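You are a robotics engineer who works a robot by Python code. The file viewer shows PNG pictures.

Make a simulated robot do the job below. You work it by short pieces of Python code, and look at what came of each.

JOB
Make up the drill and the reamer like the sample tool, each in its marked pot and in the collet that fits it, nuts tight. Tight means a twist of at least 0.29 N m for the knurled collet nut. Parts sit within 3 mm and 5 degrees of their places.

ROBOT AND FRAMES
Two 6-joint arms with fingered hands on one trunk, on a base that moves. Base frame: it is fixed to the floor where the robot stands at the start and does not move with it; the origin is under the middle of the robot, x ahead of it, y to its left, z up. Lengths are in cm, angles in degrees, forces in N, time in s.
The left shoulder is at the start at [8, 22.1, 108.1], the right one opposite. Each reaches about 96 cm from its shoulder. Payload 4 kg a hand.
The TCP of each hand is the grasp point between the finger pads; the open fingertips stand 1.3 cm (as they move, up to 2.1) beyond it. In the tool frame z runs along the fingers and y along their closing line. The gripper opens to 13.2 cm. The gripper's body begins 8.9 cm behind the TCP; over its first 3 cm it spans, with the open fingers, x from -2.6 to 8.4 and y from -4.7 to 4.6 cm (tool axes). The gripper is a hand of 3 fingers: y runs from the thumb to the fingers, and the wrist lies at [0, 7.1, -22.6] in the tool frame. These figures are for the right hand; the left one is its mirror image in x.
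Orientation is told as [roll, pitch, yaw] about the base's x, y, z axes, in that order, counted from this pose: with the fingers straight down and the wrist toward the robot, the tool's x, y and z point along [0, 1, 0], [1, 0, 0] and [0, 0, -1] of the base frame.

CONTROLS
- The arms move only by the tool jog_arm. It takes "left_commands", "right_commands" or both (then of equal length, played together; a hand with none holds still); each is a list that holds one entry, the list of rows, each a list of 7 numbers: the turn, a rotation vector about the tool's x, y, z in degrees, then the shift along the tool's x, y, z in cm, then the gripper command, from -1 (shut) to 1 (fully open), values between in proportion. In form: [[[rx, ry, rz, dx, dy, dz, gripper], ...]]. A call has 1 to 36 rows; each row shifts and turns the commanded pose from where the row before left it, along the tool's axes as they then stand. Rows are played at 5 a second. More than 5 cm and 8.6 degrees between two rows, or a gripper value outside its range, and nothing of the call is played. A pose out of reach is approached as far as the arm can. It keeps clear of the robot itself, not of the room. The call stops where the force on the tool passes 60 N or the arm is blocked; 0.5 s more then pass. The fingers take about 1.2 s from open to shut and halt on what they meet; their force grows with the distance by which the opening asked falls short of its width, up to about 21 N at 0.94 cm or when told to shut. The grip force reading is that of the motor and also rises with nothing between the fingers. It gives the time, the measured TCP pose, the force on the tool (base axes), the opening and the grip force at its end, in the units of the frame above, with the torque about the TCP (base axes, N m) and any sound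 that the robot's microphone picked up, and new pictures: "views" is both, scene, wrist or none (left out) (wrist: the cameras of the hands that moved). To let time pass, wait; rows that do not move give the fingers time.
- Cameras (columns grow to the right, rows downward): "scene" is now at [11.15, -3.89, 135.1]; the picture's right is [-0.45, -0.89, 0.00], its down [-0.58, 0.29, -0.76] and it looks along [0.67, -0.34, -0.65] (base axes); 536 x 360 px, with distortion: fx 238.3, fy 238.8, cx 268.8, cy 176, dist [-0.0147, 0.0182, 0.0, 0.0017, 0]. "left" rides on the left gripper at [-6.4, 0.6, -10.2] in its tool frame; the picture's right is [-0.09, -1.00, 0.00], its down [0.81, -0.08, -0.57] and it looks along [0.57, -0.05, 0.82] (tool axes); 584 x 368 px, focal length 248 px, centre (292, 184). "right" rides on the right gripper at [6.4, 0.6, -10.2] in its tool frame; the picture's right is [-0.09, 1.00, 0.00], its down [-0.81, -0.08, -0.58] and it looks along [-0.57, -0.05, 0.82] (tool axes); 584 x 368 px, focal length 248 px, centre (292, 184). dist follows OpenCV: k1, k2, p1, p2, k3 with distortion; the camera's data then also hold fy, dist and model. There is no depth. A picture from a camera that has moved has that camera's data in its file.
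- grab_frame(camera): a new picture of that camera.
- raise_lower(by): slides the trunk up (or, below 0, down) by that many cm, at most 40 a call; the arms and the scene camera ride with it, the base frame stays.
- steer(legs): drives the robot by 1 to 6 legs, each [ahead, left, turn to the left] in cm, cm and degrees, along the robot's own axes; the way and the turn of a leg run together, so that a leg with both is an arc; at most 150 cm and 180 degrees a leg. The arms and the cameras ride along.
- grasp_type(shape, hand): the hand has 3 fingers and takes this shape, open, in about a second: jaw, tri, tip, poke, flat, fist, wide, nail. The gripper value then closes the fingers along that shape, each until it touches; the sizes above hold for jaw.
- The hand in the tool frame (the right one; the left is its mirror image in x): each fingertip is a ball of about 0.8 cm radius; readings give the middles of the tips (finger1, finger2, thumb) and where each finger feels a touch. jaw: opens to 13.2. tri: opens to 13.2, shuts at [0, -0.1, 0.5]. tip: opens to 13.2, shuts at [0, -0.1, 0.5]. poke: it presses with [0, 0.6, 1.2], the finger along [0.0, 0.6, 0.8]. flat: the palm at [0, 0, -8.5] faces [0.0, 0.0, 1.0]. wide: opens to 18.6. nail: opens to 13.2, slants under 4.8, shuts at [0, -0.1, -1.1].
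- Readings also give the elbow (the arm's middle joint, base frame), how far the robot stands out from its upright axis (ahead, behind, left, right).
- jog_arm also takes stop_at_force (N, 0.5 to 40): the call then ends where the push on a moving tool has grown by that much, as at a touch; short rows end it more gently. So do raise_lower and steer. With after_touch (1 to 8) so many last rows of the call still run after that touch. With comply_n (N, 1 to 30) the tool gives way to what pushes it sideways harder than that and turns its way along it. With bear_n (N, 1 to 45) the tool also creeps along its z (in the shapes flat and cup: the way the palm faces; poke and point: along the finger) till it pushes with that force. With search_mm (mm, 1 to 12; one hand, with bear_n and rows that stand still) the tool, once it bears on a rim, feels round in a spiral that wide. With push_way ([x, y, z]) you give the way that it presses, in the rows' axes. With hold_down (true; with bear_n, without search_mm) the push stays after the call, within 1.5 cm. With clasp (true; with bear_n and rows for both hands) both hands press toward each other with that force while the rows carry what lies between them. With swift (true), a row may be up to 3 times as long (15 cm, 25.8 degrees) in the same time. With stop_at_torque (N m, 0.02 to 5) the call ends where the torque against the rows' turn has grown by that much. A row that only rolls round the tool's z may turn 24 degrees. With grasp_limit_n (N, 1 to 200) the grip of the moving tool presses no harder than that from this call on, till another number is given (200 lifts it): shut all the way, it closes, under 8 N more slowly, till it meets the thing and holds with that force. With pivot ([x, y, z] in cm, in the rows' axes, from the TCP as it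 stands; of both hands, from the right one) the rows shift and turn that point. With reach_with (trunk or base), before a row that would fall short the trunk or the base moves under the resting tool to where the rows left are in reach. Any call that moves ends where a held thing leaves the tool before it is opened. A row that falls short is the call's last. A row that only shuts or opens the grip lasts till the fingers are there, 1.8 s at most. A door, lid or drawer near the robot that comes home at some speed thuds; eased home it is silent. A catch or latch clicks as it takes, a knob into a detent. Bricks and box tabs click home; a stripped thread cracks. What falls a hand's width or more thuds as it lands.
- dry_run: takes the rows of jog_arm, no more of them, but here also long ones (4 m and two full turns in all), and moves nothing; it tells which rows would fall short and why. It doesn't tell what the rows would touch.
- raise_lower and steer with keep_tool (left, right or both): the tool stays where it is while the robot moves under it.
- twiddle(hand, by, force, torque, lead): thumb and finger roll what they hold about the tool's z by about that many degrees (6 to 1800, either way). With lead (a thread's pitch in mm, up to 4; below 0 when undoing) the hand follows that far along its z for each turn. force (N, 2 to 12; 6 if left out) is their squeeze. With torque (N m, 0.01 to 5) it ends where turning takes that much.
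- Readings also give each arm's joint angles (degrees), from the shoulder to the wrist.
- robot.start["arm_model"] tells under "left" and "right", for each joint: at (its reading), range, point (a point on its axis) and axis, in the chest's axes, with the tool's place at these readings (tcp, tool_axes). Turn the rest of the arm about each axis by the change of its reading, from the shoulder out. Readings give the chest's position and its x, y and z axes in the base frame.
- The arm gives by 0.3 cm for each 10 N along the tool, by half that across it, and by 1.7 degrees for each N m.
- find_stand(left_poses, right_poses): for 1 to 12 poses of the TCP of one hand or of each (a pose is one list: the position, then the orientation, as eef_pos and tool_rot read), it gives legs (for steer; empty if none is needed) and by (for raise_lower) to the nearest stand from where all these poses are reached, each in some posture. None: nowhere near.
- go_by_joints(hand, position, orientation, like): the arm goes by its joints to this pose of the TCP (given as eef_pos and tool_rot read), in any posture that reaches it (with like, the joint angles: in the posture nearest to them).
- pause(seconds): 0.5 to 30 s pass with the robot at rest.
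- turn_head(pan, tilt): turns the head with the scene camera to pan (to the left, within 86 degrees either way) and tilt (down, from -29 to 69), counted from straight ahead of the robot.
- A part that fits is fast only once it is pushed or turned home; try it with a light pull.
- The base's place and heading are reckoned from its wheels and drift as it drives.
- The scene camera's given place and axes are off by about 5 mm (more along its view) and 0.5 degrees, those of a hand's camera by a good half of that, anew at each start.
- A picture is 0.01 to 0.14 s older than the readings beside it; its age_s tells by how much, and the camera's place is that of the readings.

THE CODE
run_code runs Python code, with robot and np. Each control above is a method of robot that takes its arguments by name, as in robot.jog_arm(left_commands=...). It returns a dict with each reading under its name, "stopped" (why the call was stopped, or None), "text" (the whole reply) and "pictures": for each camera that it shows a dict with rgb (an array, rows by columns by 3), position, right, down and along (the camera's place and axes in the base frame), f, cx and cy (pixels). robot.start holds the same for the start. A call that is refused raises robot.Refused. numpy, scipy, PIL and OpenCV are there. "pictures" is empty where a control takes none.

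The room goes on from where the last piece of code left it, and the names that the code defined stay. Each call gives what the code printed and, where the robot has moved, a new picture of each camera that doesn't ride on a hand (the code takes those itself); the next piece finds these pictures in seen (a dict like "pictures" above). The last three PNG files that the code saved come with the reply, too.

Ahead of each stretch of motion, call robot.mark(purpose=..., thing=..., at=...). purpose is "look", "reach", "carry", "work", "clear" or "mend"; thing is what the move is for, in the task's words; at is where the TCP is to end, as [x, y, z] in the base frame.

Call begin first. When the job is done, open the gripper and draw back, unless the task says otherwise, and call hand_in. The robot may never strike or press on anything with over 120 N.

Request:
begin()

```text
The code runs in /workdir/runs/start0.
clock: 0.0
left_eef_pos: [57.36, 40.04, 53.69]
left_tool_rot: [10.6, -26.8, -2.5]
left_force: [-0.1, 0.1, 0.0]
left_ft_torque: [0.0, 0.02, 0.03]
left_opening: 13.19
left_grip_force: 0.1
left_shape: jaw
left_fingertips: [[-1.21, 7.43, 0.57], [1.18, 7.34, 0.48], [0.01, -7.5, 0.41]]
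left_joint angles: [17.2, 14.8, 0.0, 88.2, -13.2, -112.6, -17.9]
left_elbow: [20.91, 25.97, 72.76]
right_eef_pos: [25.66, -22.48, 113.75]
right_tool_rot: [0.1, 0.1, 0.0]
right_force: [0.9, 0.4, 0.7]
right_ft_torque: [-0.05, 0.04, -0.02]
right_opening: 13.19
right_grip_force: 0.1
right_shape: jaw
right_fingertips: [[1.19, 7.41, 0.5], [-1.2, 7.47, 0.54], [-0.02, -7.57, 0.47]]
right_joint angles: [0.8, 78.8, 0.0, 130.1, 0.6, 111.2, -0.4]
right_elbow: [45.42, -22.55, 104.52]
trunk travel left (down, up): [-33.4, 50.6]
robot x, y, heading: [-0.04, 0.25, -0.0]
stands out: [65.4, 29.0, 42.4, 29.3]
chest position: [0.37, 0.02, 108.1]
chest axes: [[1.0, 0.0, -0.0028], [0.0, 1.0, -0.0003], [0.0028, 0.0003, 1.0]]
head pan, tilt: [-26.8, 40.8]
at 0 s; pictures: scene
```

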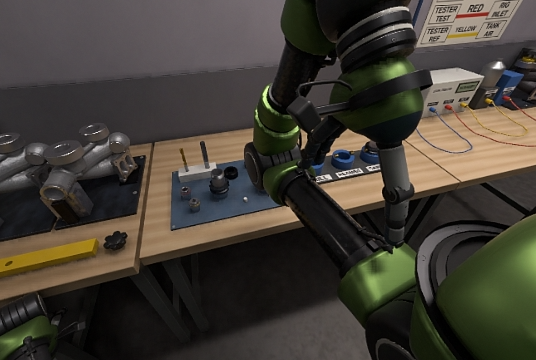

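```python
import pprint
from PIL import Image
s=robot.start
for k,v in s.items():
    if k not in('pictures','text'): print(k, v)
for k,v in s['pictures'].items():
    print(k,{a:b for a,b in v.items() if a!='rgb'})
P={}
for c in ['scene','left','right']:
    r=robot.grab_frame(camera=c)
    print(r.keys())
    p=r['pictures'][c]; P[c]=p
    print({a:b for a,b in p.items() if a!='rgb'})
    im=Image.fromarray(p['rgb']); im.resize((im.width*2,im.height*2),Image.LANCZOS).save(f'{c}0.png')
```

```text
stopped None
clock 0.0
left_eef_pos [57.36, 40.04, 53.69]
left_tool_rot [10.6, -26.8, -2.5]
left_force [-0.1, 0.1, 0.0]
left_ft_torque [0.0, 0.02, 0.03]
left_opening 13.19
left_grip_force 0.1
left_shape jaw
left_fingertips [[-1.21, 7.43, 0.57], [1.18, 7.34, 0.48], [0.01, -7.5, 0.41]]
left_joint angles [17.2, 14.8, 0.0, 88.2, -13.2, -112.6, -17.9]
left_elbow [20.91, 25.97, 72.76]
right_eef_pos [25.66, -22.48, 113.75]
right_tool_rot [0.1, 0.1, 0.0]
right_force [0.9, 0.4, 0.7]
right_ft_torque [-0.05, 0.04, -0.02]
right_opening 13.19
right_grip_force 0.1
right_shape jaw
right_fingertips [[1.19, 7.41, 0.5], [-1.2, 7.47, 0.54], [-0.02, -7.57, 0.47]]
right_joint angles [0.8, 78.8, 0.0, 130.1, 0.6, 111.2, -0.4]
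right_elbow [45.42, -22.55, 104.52]
trunk travel left (down, up) [-33.4, 50.6]
robot x, y, heading [-0.04, 0.25, -0.0]
stands out [65.4, 29.0, 42.4, 29.3]
chest position [0.37, 0.02, 108.1]
chest axes [[1.0, 0.0, -0.0028], [0.0, 1.0, -0.0003], [0.0028, 0.0003, 1.0]]
head pan, tilt [-26.8, 40.8]
arm_model {'left': {'at': [17.18, 14.81, 0.0, 88.21, -13.24, -112.59, -17.89], 'range': [[-107.0, 107.0], [-66.0, 124.0], [0.0, 0.0], [2.0, 147.0], [-164.0, 164.0], [-115.0, 115.0], [-172.0, 172.0]], 'point': [[7.67, 22.05, 10.4], [7.7, 22.05, 0.04], [10.48, 22.9, -10.83], [20.46, 25.97, -35.21], [31.47, 29.38, -36.41], [53.1, 36.07, -31.11], [51.53, 37.13, -37.85]], 'axis': [[-0.0028, -0.0003, 1.0], [0.2953, -0.9554, 0.0005], [0.0, 0.0, 0.0], [0.2953, -0.9554, 0.0005], [-0.9302, -0.2877, -0.2279], [0.3374, -0.9147, -0.2225], [0.224, -0.1515, 0.9627]], 'slides': [False, False, False, False, False, False, False], 'tcp': [57.06, 40.06, -54.07], 'tool_axes': [[-0.0402, 0.9856, 0.1645], [0.8899, -0.0396, 0.4544], [0.4544, 0.1646, -0.8755]]}, 'right': {'at': [0.82, 78.78, 0.0, 130.13, 0.56, 111.18, -0.43], 'range': [[-107.0, 107.0], [-66.0, 124.0], [0.0, 0.0], [2.0, 147.0], [-164.0, 164.0], [-115.0, 115.0], [-172.0, 172.0]], 'point': [[7.67, -22.12, 10.39], [7.7, -22.12, 0.03], [18.74, -22.27, -2.13], [45.23, -22.65, -3.44], [43.23, -22.62, 7.97], [31.93, -22.47, 28.29], [27.45, -22.47, 22.91]], 'axis': [[0.0028, 0.0003, -1.0], [-0.0142, -0.9999, -0.0003], [0.0, 0.0, 0.0], [-0.0142, -0.9999, -0.0003], [-0.4858, 0.0066, 0.874], [-0.0057, -1.0, 0.0044], [-0.6394, 0.0002, -0.7689]], 'slides': [False, False, False, False, False, False, False], 'tcp': [24.96, -22.46, 5.7], 'tool_axes': [[-0.0001, 1.0, 0.0004], [1.0, 0.0001, 0.0044], [0.0044, 0.0004, -1.0]]}}
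scene {'position': array([ 11.15,  -3.89, 135.1 ]), 'right': array([-0.4508, -0.8926,  0.0015]), 'down': array([-0.5848,  0.2941, -0.756 ]), 'along': array([ 0.6744, -0.3417, -0.6545]), 'f': 238.3, 'cx': 268.8, 'cy': 176.0, 'fy': 238.8, 'dist': array([-0.0147,  0.0182,  0.    ,  0.0017,  0.    ]), 'model': 'radial', 'age_s': 0.054}
right {'position': array([ 26.3 , -16.  , 123.81]), 'right': array([ 0.9956, -0.0931, -0.001 ]), 'down': array([-0.0756, -0.8138,  0.5761]), 'along': array([-0.0545, -0.5735, -0.8174]), 'f': 247.6, 'cx': 292.0, 'cy': 184.0, 'age_s': 0.034}
left {'position': array([53.59, 31.94, 61.88]), 'right': array([-0.8851, -0.0513, -0.4626]), 'down': array([-0.3572,  0.7121,  0.6045]), 'along': array([ 0.2984,  0.7002, -0.6486]), 'f': 247.6, 'cx': 292.0, 'cy': 184.0, 'age_s': 0.047}
dict_keys(['stopped', 'text', 'taken', 'pictures'])
{'position': array([ 11.15,  -3.89, 135.1 ]), 'right': array([-0.4508, -0.8926,  0.0015]), 'down': array([-0.5848,  0.2941, -0.756 ]), 'along': array([ 0.6744, -0.3417, -0.6545]), 'f': 238.3, 'cx': 268.8, 'cy': 176.0, 'fy': 238.8, 'dist': array([-0.0147,  0.0182,  0.    ,  0.0017,  0.    ]), 'model': 'radial', 'age_s': 0.054}
dict_keys(['stopped', 'text', 'taken', 'pictures'])
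{'position': array([53.59, 31.94, 61.88]), 'right': array([-0.8851, -0.0513, -0.4626]), 'down': array([-0.3572,  0.7121,  0.6045]), 'along': array([ 0.2984,  0.7002, -0.6486]), 'f': 247.6, 'cx': 292.0, 'cy': 184.0, 'age_s': 0.047}
dict_keys(['stopped', 'text', 'taken', 'pictures'])
{'position': array([ 26.3 , -16.  , 123.81]), 'right': array([ 0.9956, -0.0931, -0.001 ]), 'down': array([-0.0756, -0.8138,  0.5761]), 'along': array([-0.0545, -0.5735, -0.8174]), 'f': 247.6, 'cx': 292.0, 'cy': 184.0, 'age_s': 0.034}
at 0 s; pictures: scene0.png, left0.png, right0.png
```

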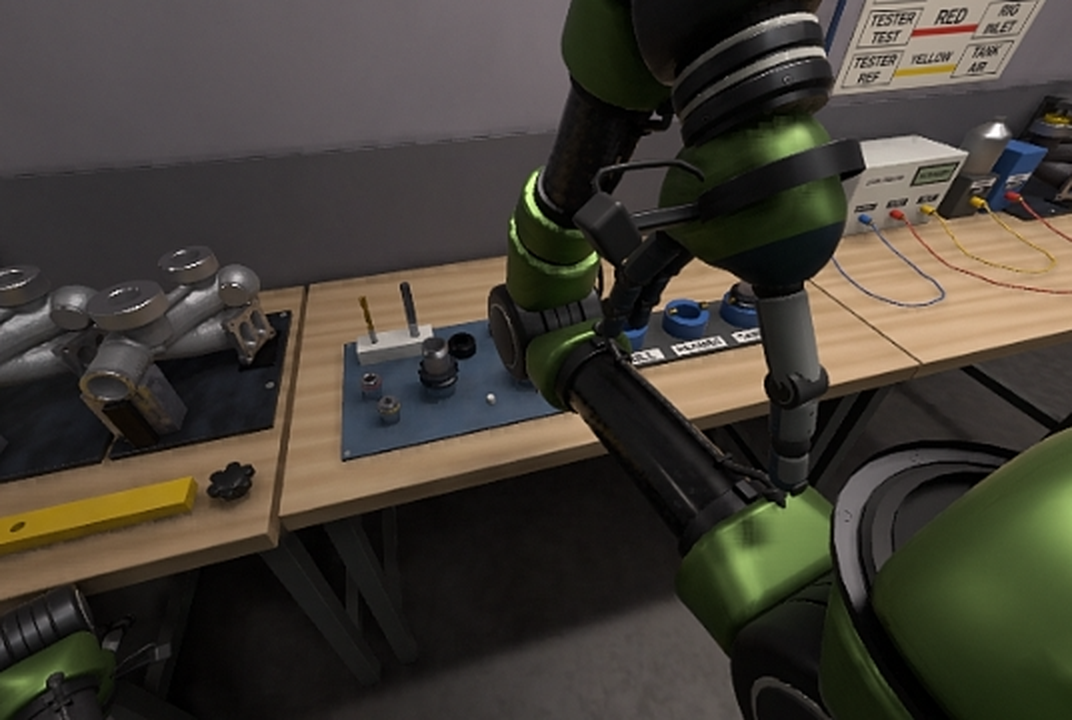

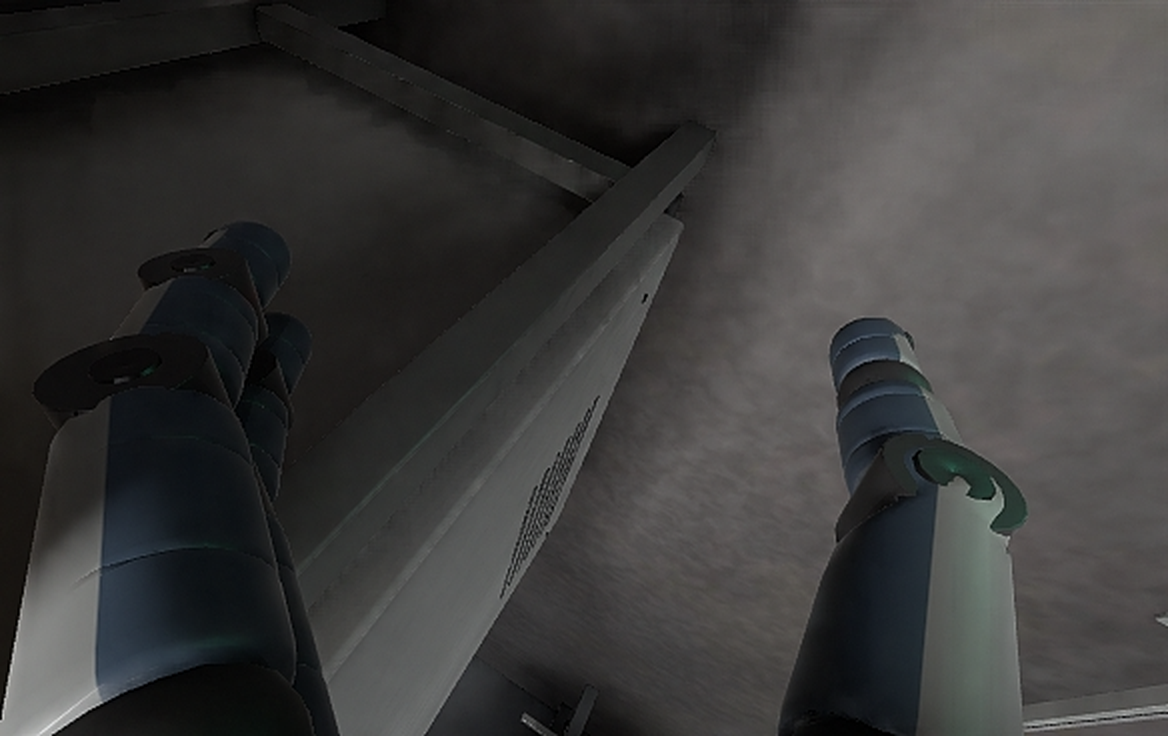

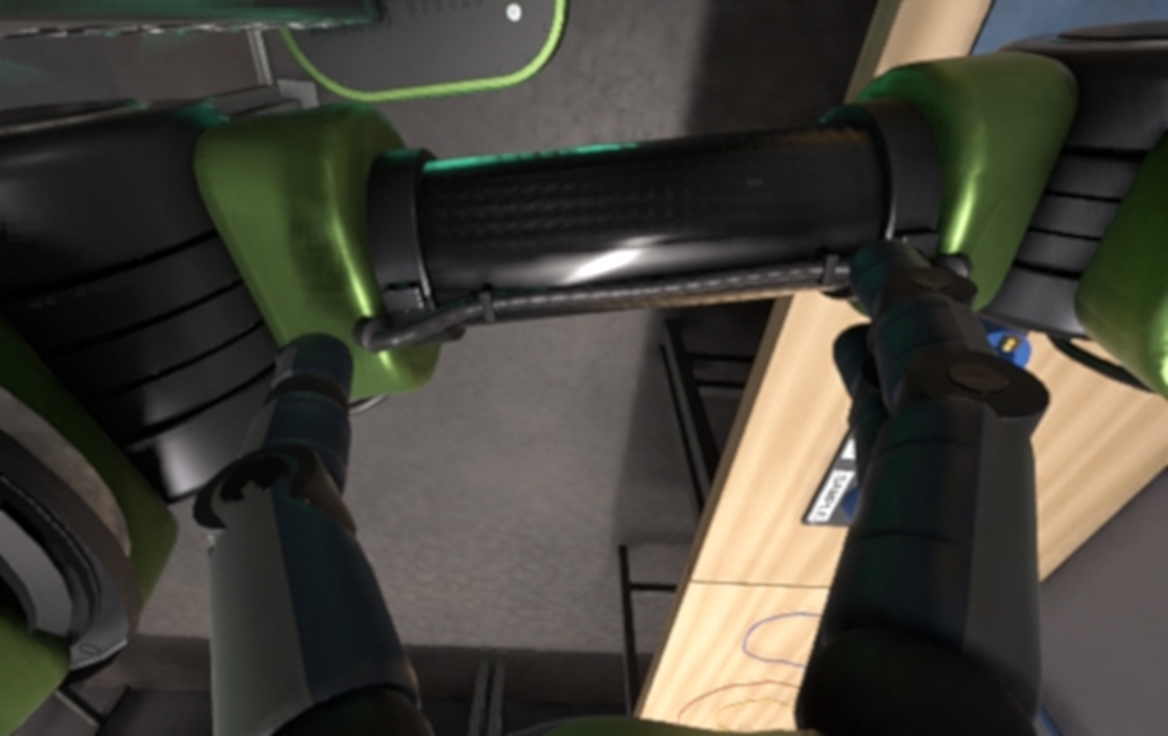

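```python
import cv2
from scipy.spatial.transform import Rotation as Rot
def crop(p,x0,y0,x1,y1,s,name,grid=0):
    rgb=p['rgb'] if isinstance(p,dict) else p
    im=Image.fromarray(rgb).crop((x0,y0,x1,y1)).resize(((x1-x0)*s,(y1-y0)*s),Image.BICUBIC)
    if grid:
        from PIL import ImageDraw
        d=ImageDraw.Draw(im)
        for x in range((x0//grid+1)*grid,x1,grid):
            d.line([((x-x0+.5)*s,0),((x-x0+.5)*s,8)],fill=(255,255,0)); d.text(((x-x0+.5)*s+2,8),str(x),fill=(255,255,0))
        for y in range((y0//grid+1)*grid,y1,grid):
            d.line([(0,(y-y0+.5)*s),(8,(y-y0+.5)*s)],fill=(255,255,0)); d.text((10,(y-y0+.5)*s-5),str(y),fill=(255,255,0))
    im.save(name)
def ray(p,u,v):
    K=np.array([[p['f'],0,p['cx']],[0,p.get('fy',p['f']),p['cy']],[0,0,1.]])
    if 'dist' in p:
        x,y=cv2.undistortPoints(np.array([[[u,v]]],float),K,np.array(p['dist']))[0,0]
    else: x,y=(u-p['cx'])/p['f'],(v-p['cy'])/p['f']
    d=x*np.array(p['right'])+y*np.array(p['down'])+np.array(p['along'])
    return np.array(p['position'],float),d/np.linalg.norm(d)
def atz(p,u,v,z):
    o,d=ray(p,u,v); return o+d*(z-o[2])/d[2]
def proj(p,X):
    X=np.atleast_2d(np.array(X,float))-p['position']
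    x=X@p['right'];y=X@p['down'];z=X@p['along']
    x=x/z;y=y/z
    if 'dist' in p:
        k1,k2,p1,p2,k3=p['dist'];r2=x*x+y*y;g=1+k1*r2+k2*r2**2+k3*r2**3
        x,y=x*g+2*p1*x*y+p2*(r2+2*x*x),y*g+p1*(r2+2*y*y)+2*p2*x*y
    return np.stack([p['f']*x+p['cx'],p.get('fy',p['f'])*y+p['cy']],-1).squeeze()
def tri(obs):
    A=np.zeros((3,3));b=np.zeros(3);rs=[]
    for p,u,v in obs:
        o,d=ray(p,u,v);M=np.eye(3)-np.outer(d,d);A+=M;b+=M@o;rs.append((o,M))
    X=np.linalg.solve(A,b)
    return X,[round(float(np.linalg.norm(M@(X-o))),2) for o,M in rs]
np.set_printoptions(precision=2,suppress=True)
crop(P['scene'],160,125,290,240,8,'a.png',10)
crop(P['scene'],290,125,410,200,8,'b.png',10)
# common: sample label corner / table seam
print(tri([(P['scene'],459,181),(P['right'],346,290.5)]))
for z in (70,75,80,85):
    print(z,[atz(P['scene'],u,v,z) for u,v in [(141,262),(459,181),(172,230),(220,195),(343,165)]])
```

```text
(array([ 36.98, -93.15,  77.63]), [0.35, 0.35])
70 [array([60.63, 13.38, 70.  ]), array([  40.64, -105.71,   70.  ]), array([68.29,  3.14, 70.  ]), array([ 76.73, -16.19,  70.  ]), array([ 70.13, -70.45,  70.  ])]
75 [array([56.83, 12.05, 75.  ]), array([ 38.37, -97.89,  75.  ]), array([63.9,  2.6, 75. ]), array([ 71.69, -15.25,  75.  ]), array([ 65.6 , -65.34,  75.  ])]
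80 [array([53.03, 10.72, 80.  ]), array([ 36.11, -90.07,  80.  ]), array([59.51,  2.06, 80.  ]), array([ 66.65, -14.3 ,  80.  ]), array([ 61.07, -60.23,  80.  ])]
85 [array([49.23,  9.4 , 85.  ]), array([ 33.84, -82.25,  85.  ]), array([55.12,  1.52, 85.  ]), array([ 61.62, -13.36,  85.  ]), array([ 56.54, -55.11,  85.  ])]
at 0 s; pictures: a.png, b.png
```

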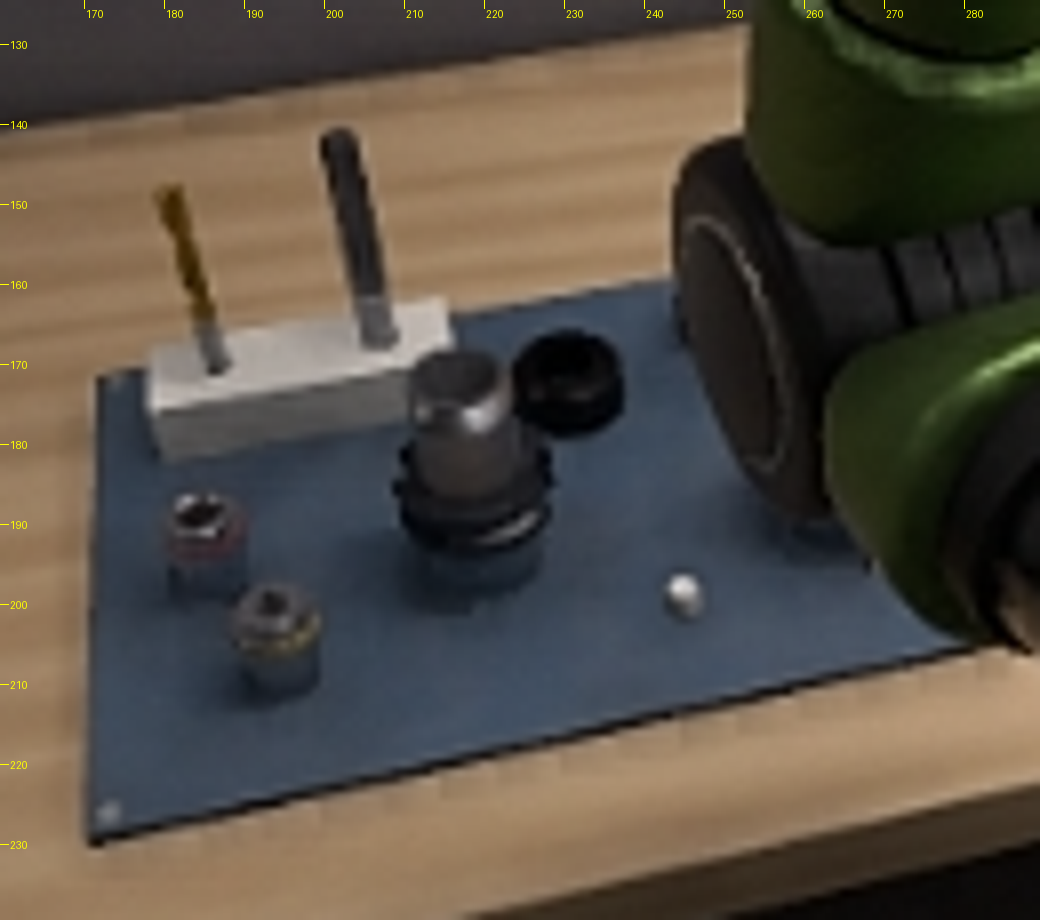

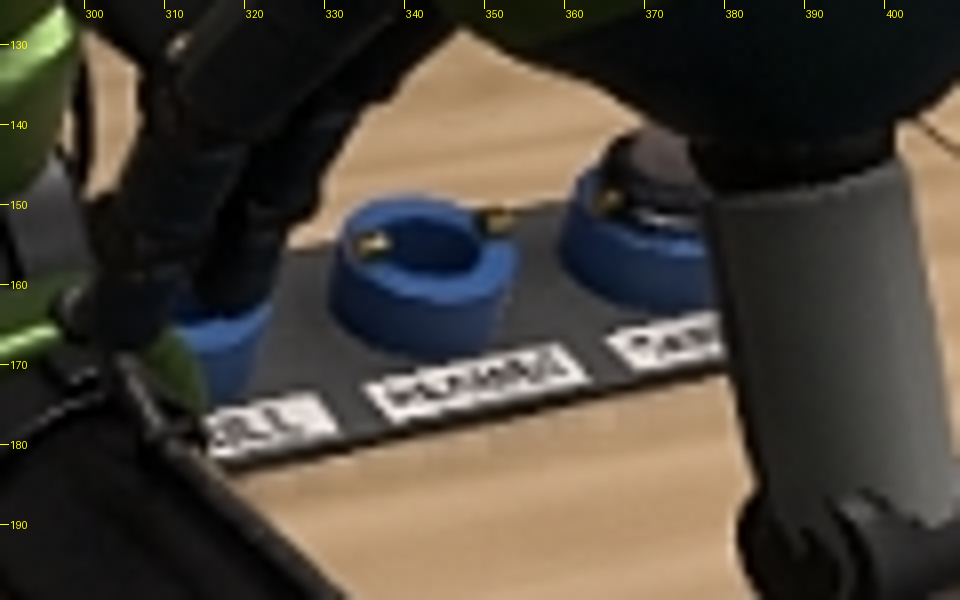

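```python
from scipy.optimize import least_squares
AM=robot.start['arm_model']['right']
R0=np.array([[0,1,0],[1,0,0],[0,0,-1.]]).T
def rpy2R(r): return Rot.from_euler('xyz',r,degrees=True).as_matrix()@R0
def R2rpy(R): return Rot.from_matrix(R@R0.T).as_euler('xyz',degrees=True)
chest0=np.array(robot.start['chest position'])
def fk(q,h=0,allp=False):
    R=np.eye(3);t=np.zeros(3);pts=[]
    for i in range(7):
        p=np.array(AM['point'][i]);a=np.array(AM['axis'][i])
        pts.append(R@p+t+chest0+[0,0,h])
        if i==2: continue
        Ri=Rot.from_rotvec(a/np.linalg.norm(a)*np.radians(q[i]-AM['at'][i])).as_matrix()
        t=t+R@(p-Ri@p);R=R@Ri
    X=R@np.array(AM['tcp'])+t+chest0+[0,0,h];RR=R@np.array(AM['tool_axes']).T
    return (X,RR,pts) if allp else (X,RR)
idx=[0,1,3,4,5,6];lo=np.array([AM['range'][i][0] for i in idx]);hi=np.array([AM['range'][i][1] for i in idx])
def ik(X,R,h,q0):
    def f(v):
        q=np.zeros(7);q[idx]=v;x,r=fk(q,h)
        return np.r_[x-X,20*Rot.from_matrix(r@R.T).as_rotvec()]
    s=least_squares(f,np.clip(np.array(q0,float)[idx],lo+.1,hi-.1),bounds=(lo,hi))
    q=np.zeros(7);q[idx]=s.x
    return q,np.linalg.norm(s.fun)
print(fk(AM['at']))
p=P['scene']
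for n,(u,v,z) in dict(c1=(185,196,77.8),c2=(194,207,77.8),h1=(219,194,77.8),n1=(231,175,77.8),drill=(186,170,80.5),ream=(207,167,80.5),h2=(262,186,77.8),potR=(343,155,82),potD=(312,161,82),potS=(372,149,82),ball=(245,199,78.3)).items():
    print(n,atz(p,u,v,z))
seeds=[[0,30,0,80,150,90,0],[0,30,0,80,-150,90,0],[0,30,0,80,30,-90,140],[0,30,0,80,-30,-90,-140],[0,30,0,60,0,-90,0]]
for h in (10,25):
  for X in ([62,-5,86],[60,-58,90]):
    for yaw in range(-180,180,30):
        out=[]
        for s_ in seeds:
            q,e=ik(np.array(X),rpy2R([0,0,yaw]),h,s_)
            if e<0.05 and not any(np.abs(q-o).max()<2 for o in out): out.append(q)
        print(h,X,yaw,[np.round(o).astype(int).tolist() for o in out])
```

```text
(array([ 25.33, -22.44, 113.8 ]), array([[-0.,  1.,  0.],
       [ 1.,  0.,  0.],
       [ 0.,  0., -1.]]))
c1 [73.7  -4.05 77.8 ]
c2 [67.45 -5.59 77.8 ]
h1 [ 69.48 -14.57  77.8 ]
n1 [ 76.97 -21.58  77.8 ]
drill [83.81 -7.15 80.5 ]
ream [ 82.08 -14.42  80.5 ]
h2 [ 66.49 -29.27  77.8 ]
potR [ 64.07 -62.22  82.  ]
potD [ 66.24 -49.57  82.  ]
potS [ 62.1  -75.04  82.  ]
ball [ 62.92 -21.39  78.3 ]
10 [62, -5, 86] -180 [[-20, 31, 0, 103, -13, -95, -165]]
10 [62, -5, 86] -150 [[-16, 30, 0, 103, 9, -94, 170]]
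10 [62, -5, 86] -120 [[-12, 33, 0, 99, -151, 101, -34], [-12, 33, 0, 99, 29, -101, 146]]
10 [62, -5, 86] -90 [[-11, 37, 0, 91, -137, 112, -57], [-11, 37, 0, 91, 43, -112, 123]]
10 [62, -5, 86] -60 []
10 [62, -5, 86] -30 []
10 [62, -5, 86] 0 []
10 [62, -5, 86] 30 []
10 [62, -5, 86] 60 []
10 [62, -5, 86] 90 []
10 [62, -5, 86] 120 [[-25, 38, 0, 90, 135, 115, 61], [-25, 38, 0, 89, -45, -115, -119]]
10 [62, -5, 86] 150 [[-23, 33, 0, 98, 148, 102, 38], [-23, 33, 0, 98, -32, -102, -142]]
10 [60, -58, 90] -180 [[39, 44, 0, 86, -156, 96, -29], [39, 44, 0, 86, 24, -96, 151]]
10 [60, -58, 90] -150 [[41, 48, 0, 78, -141, 106, -53], [41, 48, 0, 77, 39, -106, 127]]
10 [60, -58, 90] -120 []
10 [60, -58, 90] -90 []
10 [60, -58, 90] -60 []
10 [60, -58, 90] -30 []
10 [60, -58, 90] 0 []
10 [60, -58, 90] 30 []
10 [60, -58, 90] 60 [[28, 52, 0, 70, 135, 115, 70], [28, 52, 0, 70, -45, -115, -110]]
10 [60, -58, 90] 90 [[29, 46, 0, 81, 145, 102, 46], [29, 46, 0, 80, -35, -102, -134]]
10 [60, -58, 90] 120 [[32, 43, 0, 87, 162, 94, 21], [32, 43, 0, 87, -18, -94, -159]]
10 [60, -58, 90] 150 []
25 [62, -5, 86] -180 [[-20, 20, 0, 91, -13, -74, -161]]
25 [62, -5, 86] -150 [[-16, 20, 0, 92, 9, -73, 166]]
25 [62, -5, 86] -120 [[-12, 23, 0, 87, -151, 82, -44], [-12, 23, 0, 87, 29, -82, 136]]
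25 [62, -5, 86] -90 [[-11, 28, 0, 79, -140, 97, -71], [-11, 28, 0, 79, 40, -97, 109]]
25 [62, -5, 86] -60 [[-11, 34, 0, 69, -139, 112, -96], [-11, 34, 0, 69, 41, -112, 84]]
25 [62, -5, 86] -30 []
25 [62, -5, 86] 0 []
25 [62, -5, 86] 30 []
25 [62, -5, 86] 60 []
25 [62, -5, 86] 90 [[-24, 35, 0, 67, 140, 115, 101], [-24, 35, 0, 67, -40, -115, -79]]
25 [62, -5, 86] 120 [[-25, 29, 0, 78, 140, 100, 75], [-25, 29, 0, 78, -40, -100, -105]]
25 [62, -5, 86] 150 [[-23, 24, 0, 86, 149, 84, 49], [-23, 24, 0, 86, -31, -84, -131]]
25 [60, -58, 90] -180 [[39, 34, 0, 77, -156, 78, -37], [39, 34, 0, 77, 24, -78, 143]]
25 [60, -58, 90] -150 [[41, 39, 0, 68, -143, 91, -65], [41, 39, 0, 68, 37, -91, 115]]
25 [60, -58, 90] -120 [[41, 46, 0, 54, -139, 105, -92], [41, 46, 0, 54, 41, -105, 88]]
25 [60, -58, 90] -90 []
25 [60, -58, 90] -60 []
25 [60, -58, 90] -30 []
25 [60, -58, 90] 0 [[31, 66, 0, 14, 158, 115, 145], [31, 66, 0, 14, -22, -115, -35]]
25 [60, -58, 90] 30 [[29, 52, 0, 43, 143, 113, 111], [29, 52, 0, 43, -37, -113, -69]]
25 [60, -58, 90] 60 [[28, 44, 0, 59, 139, 101, 83], [28, 44, 0, 59, -41, -101, -97]]
25 [60, -58, 90] 90 [[29, 37, 0, 71, 146, 87, 56], [29, 37, 0, 71, -34, -87, -124]]
25 [60, -58, 90] 120 [[32, 33, 0, 78, 162, 76, 27], [32, 33, 0, 78, -18, -76, -153]]
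25 [60, -58, 90] 150 []
at 0 s; pictures: none, as the robot has not moved
```

```python
ST=dict(robot.start)
def upd(r):
    for k,v in r.items():
        if k not in('pictures','text'): ST[k]=v
    return r
def pose(hand='right'):
    return np.array(ST[hand+'_eef_pos'],float),rpy2R(ST[hand+'_tool_rot'])
def rows_between(X0,Ra,X1,Rb,g0,g1,n):
    rows=[];rv=Rot.from_matrix(Ra.T@Rb).as_rotvec();Rp=Ra;Xp=X0
    for i in range(1,n+1):
        t=i/n;Ri=Ra@Rot.from_rotvec(rv*t).as_matrix();Xi=X0+(X1-X0)*t
        rows.append([*np.degrees(Rot.from_matrix(Rp.T@Ri).as_rotvec()),*(Rp.T@(Xi-Xp)),g0+(g1-g0)*t]);Rp,Xp=Ri,Xi
    return [[float(x) for x in r] for r in rows]
X,R=pose('left')
rl=rows_between(X,R,X+[-30,-3,0],R,1,1,8)
print(robot.dry_run(left_commands=[rl])['text'])
off=np.array([13,-6,0])
for h in (15,22):
  for n,Xt in dict(drill=[84,-7,86],c2=[67.5,-5.6,81],h2=[66.5,-29,85],potD=[66,-50,88],potR=[64,-62,88],potRhi=[64,-62,102]).items():
    ok=[]
    for yaw in range(-180,180,10):
        for s_ in seeds[:2]:
            q,e=ik(np.array(Xt)-off,rpy2R([0,0,yaw]),h,s_)
            if e<0.05 and q[5]>0: ok.append(yaw);break
    ok2=[]
    for yaw in range(-180,180,10):
        for s_ in seeds[2:]:
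            q,e=ik(np.array(Xt)-off,rpy2R([0,0,yaw]),h,s_)
            if e<0.05 and q[5]<0: ok2.append(yaw);break
    print(h,n,ok,ok2)
```

```text
left hand would fall short: row 7, 8 (row 7: the arm would meet the robot's body; short by 0.3 cm and 0.0 degrees; the last pose is in reach with the trunk moved by 25.0 cm; with reach_with the robot looks for a place from which the rows are in reach)
left fingertips at the last pose, as now bent (base frame): [[34.2, 35.7, 56.5], [34.1, 38.1, 56.9], [20.8, 37.5, 50.1]]
15 drill [-130, -120, -110, -100, -90, -80, -70, -60, -50, -40, 80, 90, 100, 110, 120, 130, 140, 150, 160, 170] [-180, -170, -150, -140, -130, -120, -110, -100, -90, -80, -70, -60, -50, -40, 80, 90, 100, 110, 120, 130, 140, 150, 160, 170]
15 c2 [-180, -130, -120, -110, -100, -90, -80, -70, 120, 130, 140, 150, 160, 170] [-180, -170, -140, -130, -120, -110, -100, -90, -80, -70, 120, 130, 140, 150, 160, 170]
15 h2 [-150, -140, -130, -120, -110, 110, 120, 130, 140, 150] [-170, -160, -150, -140, -130, -120, -110, 110, 120, 130, 140, 150, 160]
15 potD [-180, -170, -160, -150, -140, 90, 100, 110, 120, 130] [-180, -170, -160, -150, -140, 90, 100, 110, 120, 130, 140, 170]
15 potR [-180, -170, -160, -150, -140, 70, 80, 90, 100, 110, 170] [-180, -170, -160, -150, -140, 70, 80, 90, 100, 110, 120, 130, 160, 170]
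15 potRhi [-180, 100, 110, 120, 170] [-180, 100, 110, 120, 160, 170]
22 drill [-140, -130, -120, -110, -100, -90, -80, -70, -60, 100, 110, 120, 130, 140, 150, 160, 170] [-180, -170, -150, -140, -130, -120, -110, -100, -90, -80, -70, -60, 100, 110, 120, 130, 140, 150, 160, 170]
22 c2 [-180, -130, -120, -110, -100, -90, -80, -70, -60, 110, 120, 130, 140, 150, 160, 170] [-180, -170, -140, -130, -120, -110, -100, -90, -80, -70, -60, 110, 120, 130, 140, 150, 160, 170]
22 h2 [-150, -140, -130, -120, -110, -100, 100, 110, 120, 130, 140, 150] [-170, -160, -150, -140, -130, -120, -110, -100, 100, 110, 120, 130, 140, 150, 160, 170]
22 potD [-180, -170, -160, -150, -140, -130, -120, 70, 80, 90, 100, 110, 120, 130] [-180, -170, -160, -150, -140, -130, -120, 70, 80, 90, 100, 110, 120, 130, 140, 170]
22 potR [-180, -170, -160, -150, -140, -130, 50, 60, 70, 80, 90, 100, 110, 170] [-180, -170, -160, -150, -140, -130, 50, 60, 70, 80, 90, 100, 110, 120, 130, 150, 160, 170]
22 potRhi [-180, -170, -160, 80, 90, 100, 110, 120, 170] [-180, -170, -160, 80, 90, 100, 110, 120, 130, 160, 170]
at 0 s; pictures: scene
```

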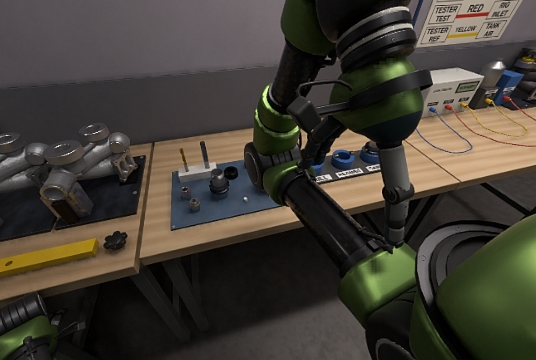

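```python
X,R=pose('left')
for d in ([-28,5,0],[-28,9,0],[-26,6,-2]):
    rl=rows_between(X,R,X+d,R,1,1,8)
    print(d,robot.dry_run(left_commands=[rl])['text'])
off=np.array([15,-5,0])
for h in (27,):
  for n,Xt in dict(drill=[84,-7,86],c2=[67.5,-5.6,81],h2=[66.5,-29,85],potD=[66,-50,88],potR=[64,-62,88],potRhi=[64,-62,102]).items():
    ok2=[]
    for yaw in range(-180,180,10):
        for s_ in seeds[2:]:
            q,e=ik(np.array(Xt)-off,rpy2R([0,0,yaw]),h,s_)
            if e<0.05 and q[5]<0: ok2.append(yaw);break
    print(h,n,ok2)
```

```text
[-28, 5, 0] every row is in reach
left fingertips at the last pose, as now bent (base frame): [[36.2, 43.7, 56.5], [36.1, 46.1, 56.9], [22.8, 45.5, 50.0]]
[-28, 9, 0] every row is in reach
left fingertips at the last pose, as now bent (base frame): [[36.2, 47.7, 56.5], [36.1, 50.1, 56.9], [22.8, 49.5, 50.1]]
[-26, 6, -2] every row is in reach
left fingertips at the last pose, as now bent (base frame): [[38.2, 44.7, 54.5], [38.1, 47.1, 54.9], [24.8, 46.5, 48.1]]
27 drill [-180, -170, -150, -140, -130, -120, -110, -100, -90, -80, -70, -60, -50, 90, 100, 110, 120, 130, 140, 150, 160, 170]
27 c2 [-180, -170, -140, -130, -120, -110, -100, -90, -80, -70, -60, -50, 100, 110, 120, 130, 140, 150, 160, 170]
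27 h2 [-170, -160, -150, -140, -130, -120, -110, -100, -90, 90, 100, 110, 120, 130, 140, 150, 160, 170]
27 potD [-180, -170, -160, -150, -140, -130, -120, 60, 70, 80, 90, 100, 110, 120, 130, 140, 160, 170]
27 potR [-180, -170, -160, -150, -140, -130, -120, 40, 50, 60, 70, 80, 90, 100, 110, 120, 130, 150, 160, 170]
27 potRhi [-180, -170, -160, -150, 70, 80, 90, 100, 110, 120, 150, 160, 170]
at 0 s; pictures: scene
```

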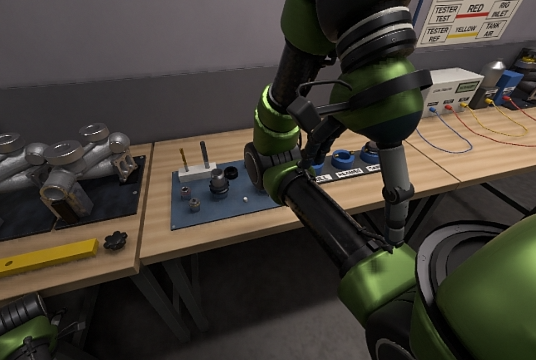

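```python
X,R=pose('left')
robot.mark(purpose='clear',thing='left hand away from the bench edge',at=(X+[-28,5,0]).tolist())
def smooth_rows(X0,Ra,X1,Rb,g0,g1,n):
    rows=[];rv=Rot.from_matrix(Ra.T@Rb).as_rotvec();Rp=Ra;Xp=X0
    for i in range(1,n+1):
        t=i/n;t=0.5*t+0.5*(3*t*t-2*t**3);Ri=Ra@Rot.from_rotvec(rv*t).as_matrix();Xi=X0+(X1-X0)*t
        rows.append([*np.degrees(Rot.from_matrix(Rp.T@Ri).as_rotvec()),*(Rp.T@(Xi-Xp)),g0+(g1-g0)*t]);Rp,Xp=Ri,Xi
    return [[float(x) for x in r] for r in rows]
r=upd(robot.jog_arm(left_commands=[smooth_rows(X,R,X+[-28,5,0],R,1,1,8)]));print(r['stopped'],r['left_eef_pos'])
robot.mark(purpose='reach',thing='stand at the bench for the tool holders',at=[40.7,-27.5,140])
r=upd(robot.raise_lower(by=26));print(r['stopped'])
P['s1']=robot.grab_frame(camera='scene')['pictures']['scene']
r=upd(robot.steer(legs=[[15,-5,0]]));print(r['text'])
P['s2']=r['pictures']['scene']
```

```text
None [29.43, 45.24, 53.75]
None
clock: 8.3
left_eef_pos: [44.41, 40.24, 79.67]
left_tool_rot: [10.6, -26.7, -2.5]
left_force: [0.2, -0.3, -0.1]
left_ft_torque: [0.01, -0.03, -0.03]
left_opening: 13.19
left_grip_force: 0.1
left_shape: jaw
left_fingertips: [[-1.21, 7.43, 0.57], [1.18, 7.34, 0.48], [0.01, -7.5, 0.41]]
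left_joint angles: [47.7, -18.3, 0.0, 123.9, -16.5, -107.4, -49.1]
left_elbow: [17.72, 11.22, 96.9]
right_eef_pos: [40.7, -27.25, 139.69]
right_tool_rot: [0.1, 0.0, 0.0]
right_force: [0.6, -0.3, 0.1]
right_ft_torque: [0.02, -0.01, 0.02]
right_opening: 13.19
right_grip_force: 0.0
right_shape: jaw
right_fingertips: [[1.19, 7.41, 0.5], [-1.2, 7.47, 0.54], [-0.02, -7.57, 0.47]]
right_joint angles: [0.8, 79.1, 0.0, 129.8, 0.6, 111.2, -0.4]
right_elbow: [60.66, -27.46, 129.93]
trunk travel left (down, up): [-59.2, 24.8]
robot x, y, heading: [15.1, -5.06, 0.2]
stands out: [52.6, 29.0, 47.8, 29.3]
chest position: [15.35, -4.85, 133.88]
chest axes: [[1.0, 0.0007, -0.0012], [-0.0007, 1.0, -0.0003], [0.0012, 0.0003, 1.0]]
head pan, tilt: [-26.8, 40.8]
at 8 s; pictures: scene
```

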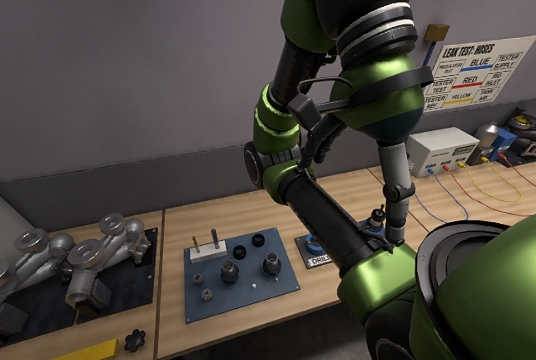

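```python
crop(P['s2'],180,220,305,328,8,'a.png',10)
crop(P['s2'],290,195,400,275,8,'b.png',10)
crop(P['s1'],170,175,410,290,5,'c.png',10)
```

```text
at 8 s; pictures: a.png, b.png, c.png
```

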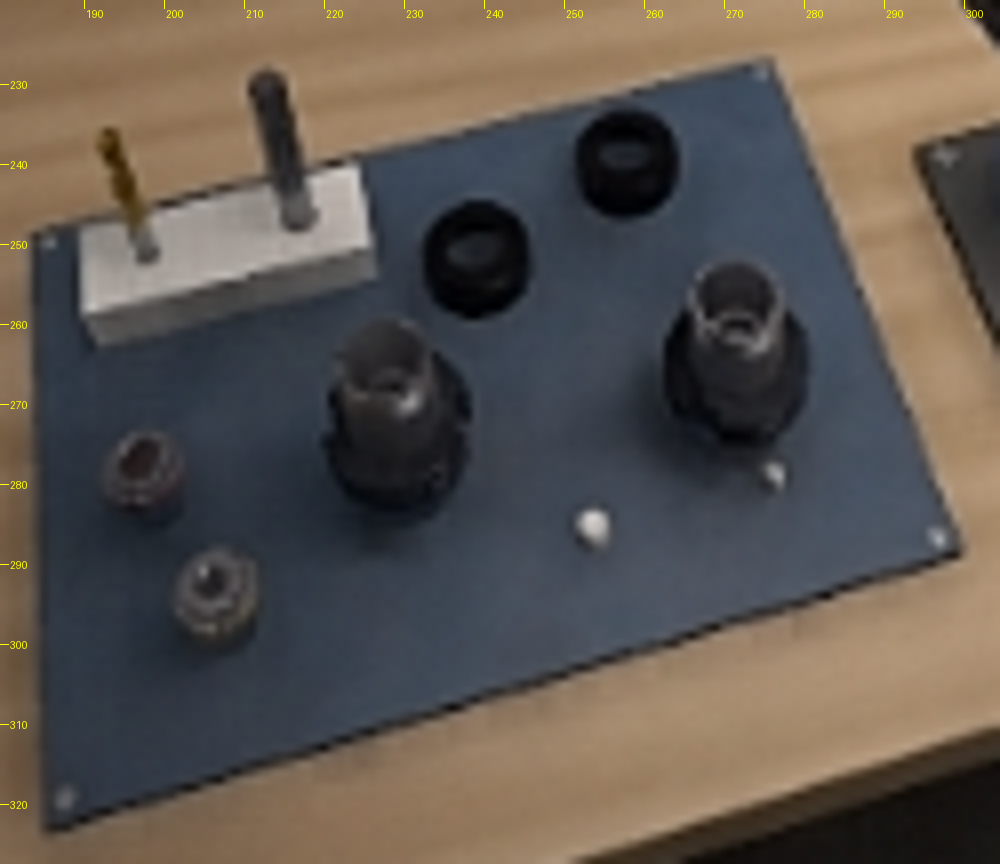

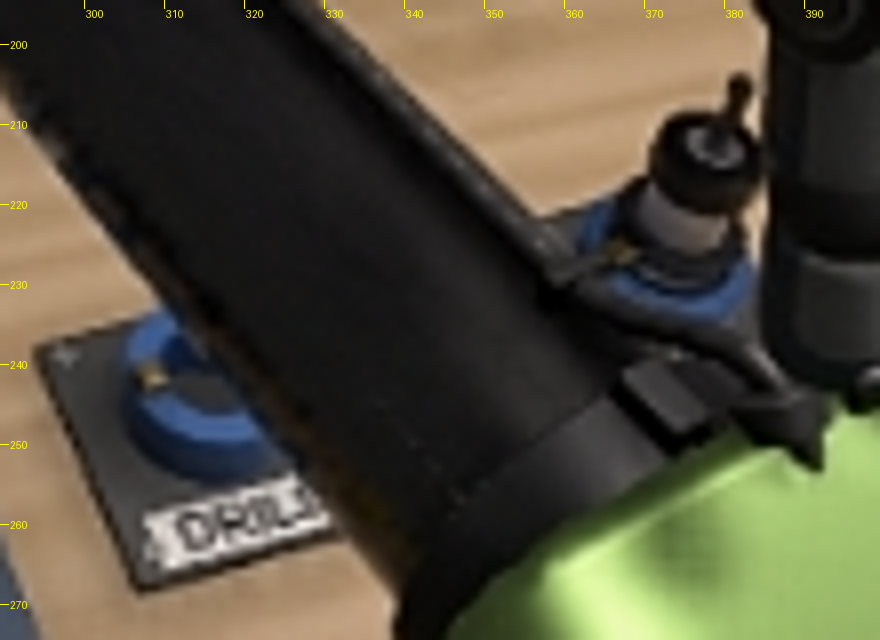

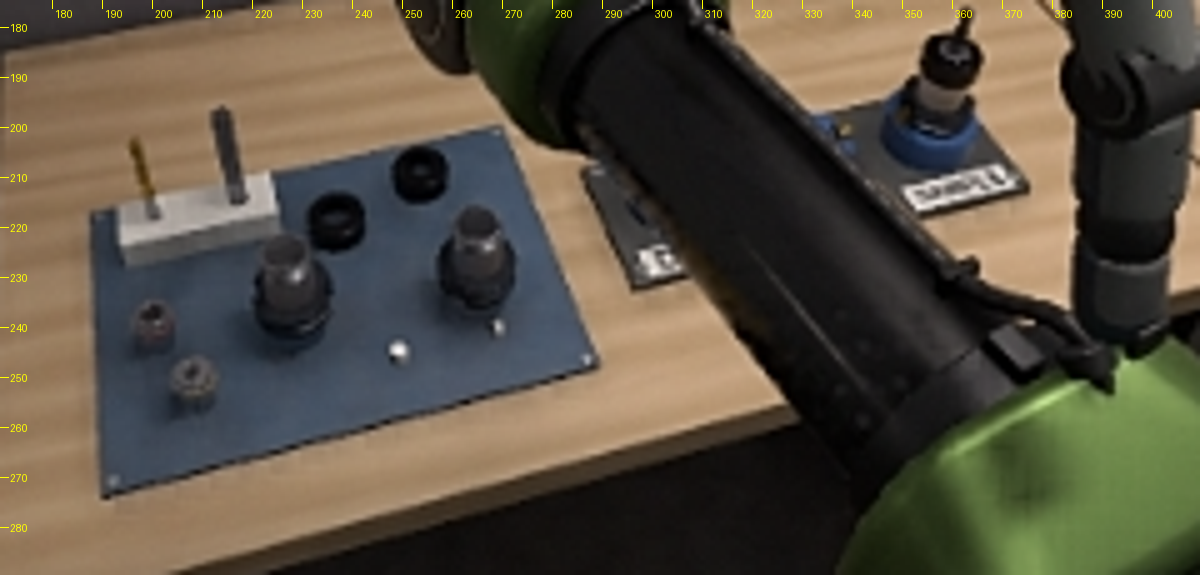

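```python
s0,s1,s2=P['scene'],P['s1'],P['s2']
pts=dict(
 matFL=[(173,226),(192.3,270.7),(187.5,319.2)],
 c1top=[(184.6,188.7),(200.3,237.5),(197,276.6)],
 c2top=[(193.5,199.8),(208.2,249),(205.8,292)],
 h1top=[(216.5,172),(226.7,225.5),(227.6,264)],
 n1top=[(230.3,170.3),(236.7,217.3),(238.8,250.3)],
 dtop=[(180.6,148),(196.4,202.5),(192.8,235.7)],
 dbase=[(186.5,170),(200.3,217.5),(197.8,251)],
 rtop=[(201.8,142),(213.8,197),(212.8,230)],
 rbase=[(207,166.7),(217,214),(216.7,246.5)],
 b1=[(244.8,198.5),(249.3,244.6),(253.6,285)],
)
for n,v in pts.items(): print(n,tri([(p,*uv) for p,uv in zip((s0,s1,s2),v)]))
for n,v in dict(h2top=[(265.2,219.3),(271.3,256.5)],n2=[(253.5,207.5),(257.6,238)],b2=[(269.2,240),(276.2,278.6)],stop=[(362.5,176.3),(382,204.3)],snut=[(360.3,185),(378.3,212.5)],matFR=[(287,246.3),(296.5,286.5)],matBR=[(268.5,201),(274.6,228.3)]).items():
    print(n,tri([(p,*uv) for p,uv in zip((s1,s2),v)]))
```

```text
matFL (array([61.19,  1.59, 79.55]), [0.02, 0.09, 0.07])
c1top (array([71.21, -4.59, 83.03]), [0.05, 0.16, 0.13])
c2top (array([64.62, -5.91, 83.55]), [0.08, 0.18, 0.16])
h1top (array([ 67.67, -14.78,  88.69]), [0.07, 0.16, 0.1])
n1top (array([ 75.26, -21.07,  81.49]), [0.03, 0.04, 0.07])
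dtop (array([81.66, -7.33, 91.24]), [0.02, 0.09, 0.09])
dbase (array([81.31, -7.18, 82.33]), [0.02, 0.03, 0.03])
rtop (array([ 79.9 , -14.15,  92.64]), [0.03, 0.1, 0.07])
rbase (array([ 80.12, -14.08,  82.17]), [0.07, 0.04, 0.07])
b1 (array([ 61.46, -20.86,  80.15]), [0.02, 0.04, 0.02])
h2top (array([ 63.98, -28.99,  88.24]), [0.13, 0.13])
n2 (array([ 76.75, -29.53,  81.93]), [0.07, 0.07])
b2 (array([ 60.24, -28.94,  79.51]), [0.03, 0.03])
stop (array([ 60.6 , -72.87,  95.68]), [0.02, 0.02])
snut (array([ 61.54, -74.68,  89.16]), [0.01, 0.01])
matFR (array([ 54.96, -34.07,  78.8 ]), [0.06, 0.06])
matBR (array([ 80.23, -38.8 ,  78.35]), [0.05, 0.05])
at 8 s; pictures: none, as the robot has not moved
```

```python
def ikw(X,rpy,q0):
    c=np.array(ST['chest position']);A=np.array(ST['chest axes']).T
    R=rpy2R(rpy) if np.ndim(rpy)==1 else rpy
    return ik(A.T@(np.array(X)-c)+chest0,A.T@R,0,q0)
for X,y in [([57,-55,104],90),([64,-29,98],110),([64,-29,86],110),([64.5,-48,88],90),([63,-61,88],90),([63,-61,103],90),([81.5,-7.3,88],120),([65,-6,83],120),([65,-6,100],120)]:
    print(X,y,[(np.round(q).astype(int).tolist(),round(e,2)) for q,e in (ikw(X,[0,0,y],s_) for s_ in (seeds[0],seeds[3]))])
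qa=np.array(ST['right_joint angles'])
for s_ in (seeds[0],seeds[3]):
    qb,_=ikw([57,-55,104],[0,0,90],s_)
    print([np.round(fk(qa+(qb-qa)*t)[0]-chest0+ST['chest position']).tolist() for t in np.linspace(0,1,7)])
```

```text
[57, -55, 104] 90 [([32, 21, 0, 124, 142, 115, 33], np.float64(0.41)), ([32, 21, 0, 124, -38, -115, -147], np.float64(0.41))]
[64, -29, 98] 110 [([-7, 12, 0, 124, 136, 115, 49], np.float64(0.74)), ([-7, 12, 0, 124, -44, -115, -131], np.float64(0.74))]
[64, -29, 86] 110 [([-7, 4, 0, 112, 140, 102, 63], np.float64(0.0)), ([-7, 4, 0, 112, -40, -102, -117], np.float64(0.0))]
[64.5, -48, 88] 90 [([19, 12, 0, 105, 142, 100, 58], np.float64(0.0)), ([19, 12, 0, 105, -38, -100, -122], np.float64(0.0))]
[63, -61, 88] 90 [([34, 19, 0, 96, 148, 90, 49], np.float64(0.0)), ([34, 19, 0, 96, -32, -90, -131], np.float64(0.0))]
[63, -61, 103] 90 [([34, 30, 0, 107, 146, 108, 37], np.float64(0.0)), ([34, 30, 0, 107, -34, -108, -143], np.float64(0.0))]
[81.5, -7.3, 88] 120 [([-25, 39, 0, 64, 140, 96, 78], np.float64(0.0)), ([-25, 39, 0, 63, -40, -96, -102], np.float64(0.0))]
[65, -6, 83] 120 [([-35, 15, 0, 93, 138, 107, 82], np.float64(0.0)), ([-35, 15, 0, 93, -42, -107, -98], np.float64(0.0))]
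[65, -6, 100] 120 [([-36, 21, 0, 112, 130, 115, 63], np.float64(3.84)), ([-36, 21, 0, 112, -50, -115, -117], np.float64(3.83))]
[[40.0, -27.0, 140.0], [42.0, -37.0, 138.0], [46.0, -45.0, 135.0], [50.0, -52.0, 130.0], [54.0, -57.0, 123.0], [57.0, -58.0, 114.0], [57.0, -55.0, 104.0]]
[[40.0, -27.0, 140.0], [32.0, -22.0, 149.0], [41.0, -20.0, 165.0], [63.0, -29.0, 169.0], [79.0, -47.0, 152.0], [75.0, -59.0, 124.0], [57.0, -55.0, 104.0]]
at 8 s; pictures: none, as the robot has not moved
```

```python
robot.mark(purpose='reach',thing='tool holder, by way of the pots',at=[56,-56,103])
r=upd(robot.raise_lower(by=8));print(r['stopped'],r['chest position'])
q,e=ikw([56,-56,103],[0,0,90],seeds[0]);print(q,e)
r=upd(robot.go_by_joints(hand='right',position=[56,-56,103],orientation=[0,0,90],like=q.tolist()));print(r['text'])
def snap(name,cam='right',save=True):
    p=robot.grab_frame(camera=cam)['pictures'][cam];p=dict(p);p['X'],p['R']=pose();P[name]=p
    if save: crop(p,0,0,p['rgb'].shape[1],p['rgb'].shape[0],2,name+'.png',20)
    return p
snap('r1')
```

```text
None [15.41, -5.06, 141.92]
[ 33.57  11.41   0.   119.67 146.5  103.65  40.24] 3.346809452407629e-12
clock: 14.7
left_eef_pos: [44.56, 40.11, 87.63]
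left_tool_rot: [10.6, -26.7, -2.5]
left_force: [0.7, 0.2, 0.2]
left_ft_torque: [-0.02, 0.04, -0.01]
left_opening: 13.19
left_grip_force: 0.0
left_shape: jaw
left_fingertips: [[-1.21, 7.43, 0.57], [1.18, 7.34, 0.48], [0.01, -7.5, 0.41]]
left_joint angles: [47.6, -18.2, 0.0, 123.9, -16.5, -107.6, -49.0]
left_elbow: [17.37, 11.38, 105.4]
right_eef_pos: [56.04, -55.92, 102.97]
right_tool_rot: [0.0, 0.0, 89.7]
right_force: [0.4, -0.2, -0.7]
right_ft_torque: [-0.04, 0.0, 0.0]
right_opening: 13.19
right_grip_force: 0.1
right_shape: jaw
right_fingertips: [[1.19, 7.41, 0.5], [-1.2, 7.47, 0.54], [-0.02, -7.57, 0.47]]
right_joint angles: [33.8, 11.5, 0.0, 119.9, 146.6, 103.9, 40.1]
right_elbow: [32.57, -33.36, 106.11]
trunk travel left (down, up): [-67.2, 16.8]
robot x, y, heading: [15.1, -5.06, 0.2]
stands out: [46.4, 29.0, 47.8, 59.7]
chest position: [15.32, -4.95, 141.84]
chest axes: [[1.0, 0.0007, -0.0013], [-0.0007, 1.0, 0.0004], [0.0013, -0.0004, 1.0]]
head pan, tilt: [-26.8, 40.8]
at 15 s; pictures: scene, r1.png
```

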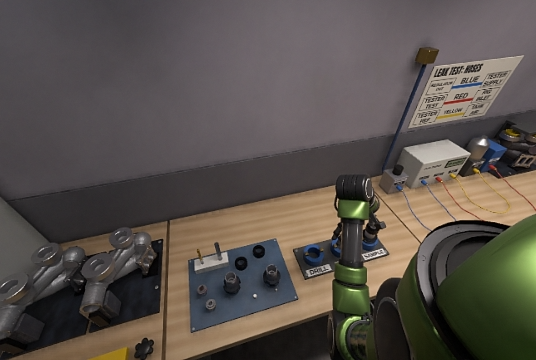

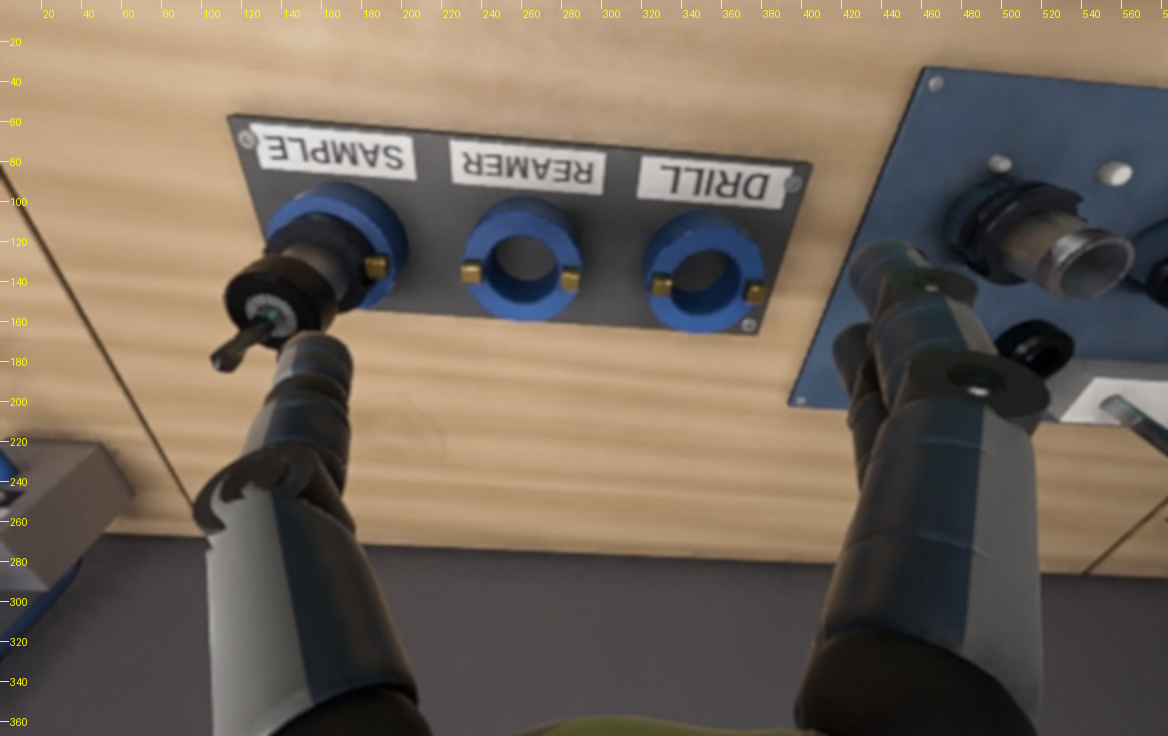

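```python
def snapavg(name,cam='right',n=6):
    ps=[robot.grab_frame(camera=cam)['pictures'][cam] for _ in range(n)]
    p=dict(ps[-1]);p['rgb']=np.clip(np.mean([q['rgb'].astype(float) for q in ps],0)+.5,0,255).astype(np.uint8)
    p['X'],p['R']=pose();P[name]=p
    return p
def gam(p,g=0.6): return (255*(p['rgb']/255.)**g).astype(np.uint8)
p=snapavg('r1');snapavg('s3','scene')
crop(gam(p),95,80,215,195,8,'a.png',10)
crop(gam(p),220,90,390,175,7,'b.png',10)
crop(gam(p),460,65,584,195,8,'c.png',10)
```

```text
at 15 s; pictures: a.png, b.png, c.png
```

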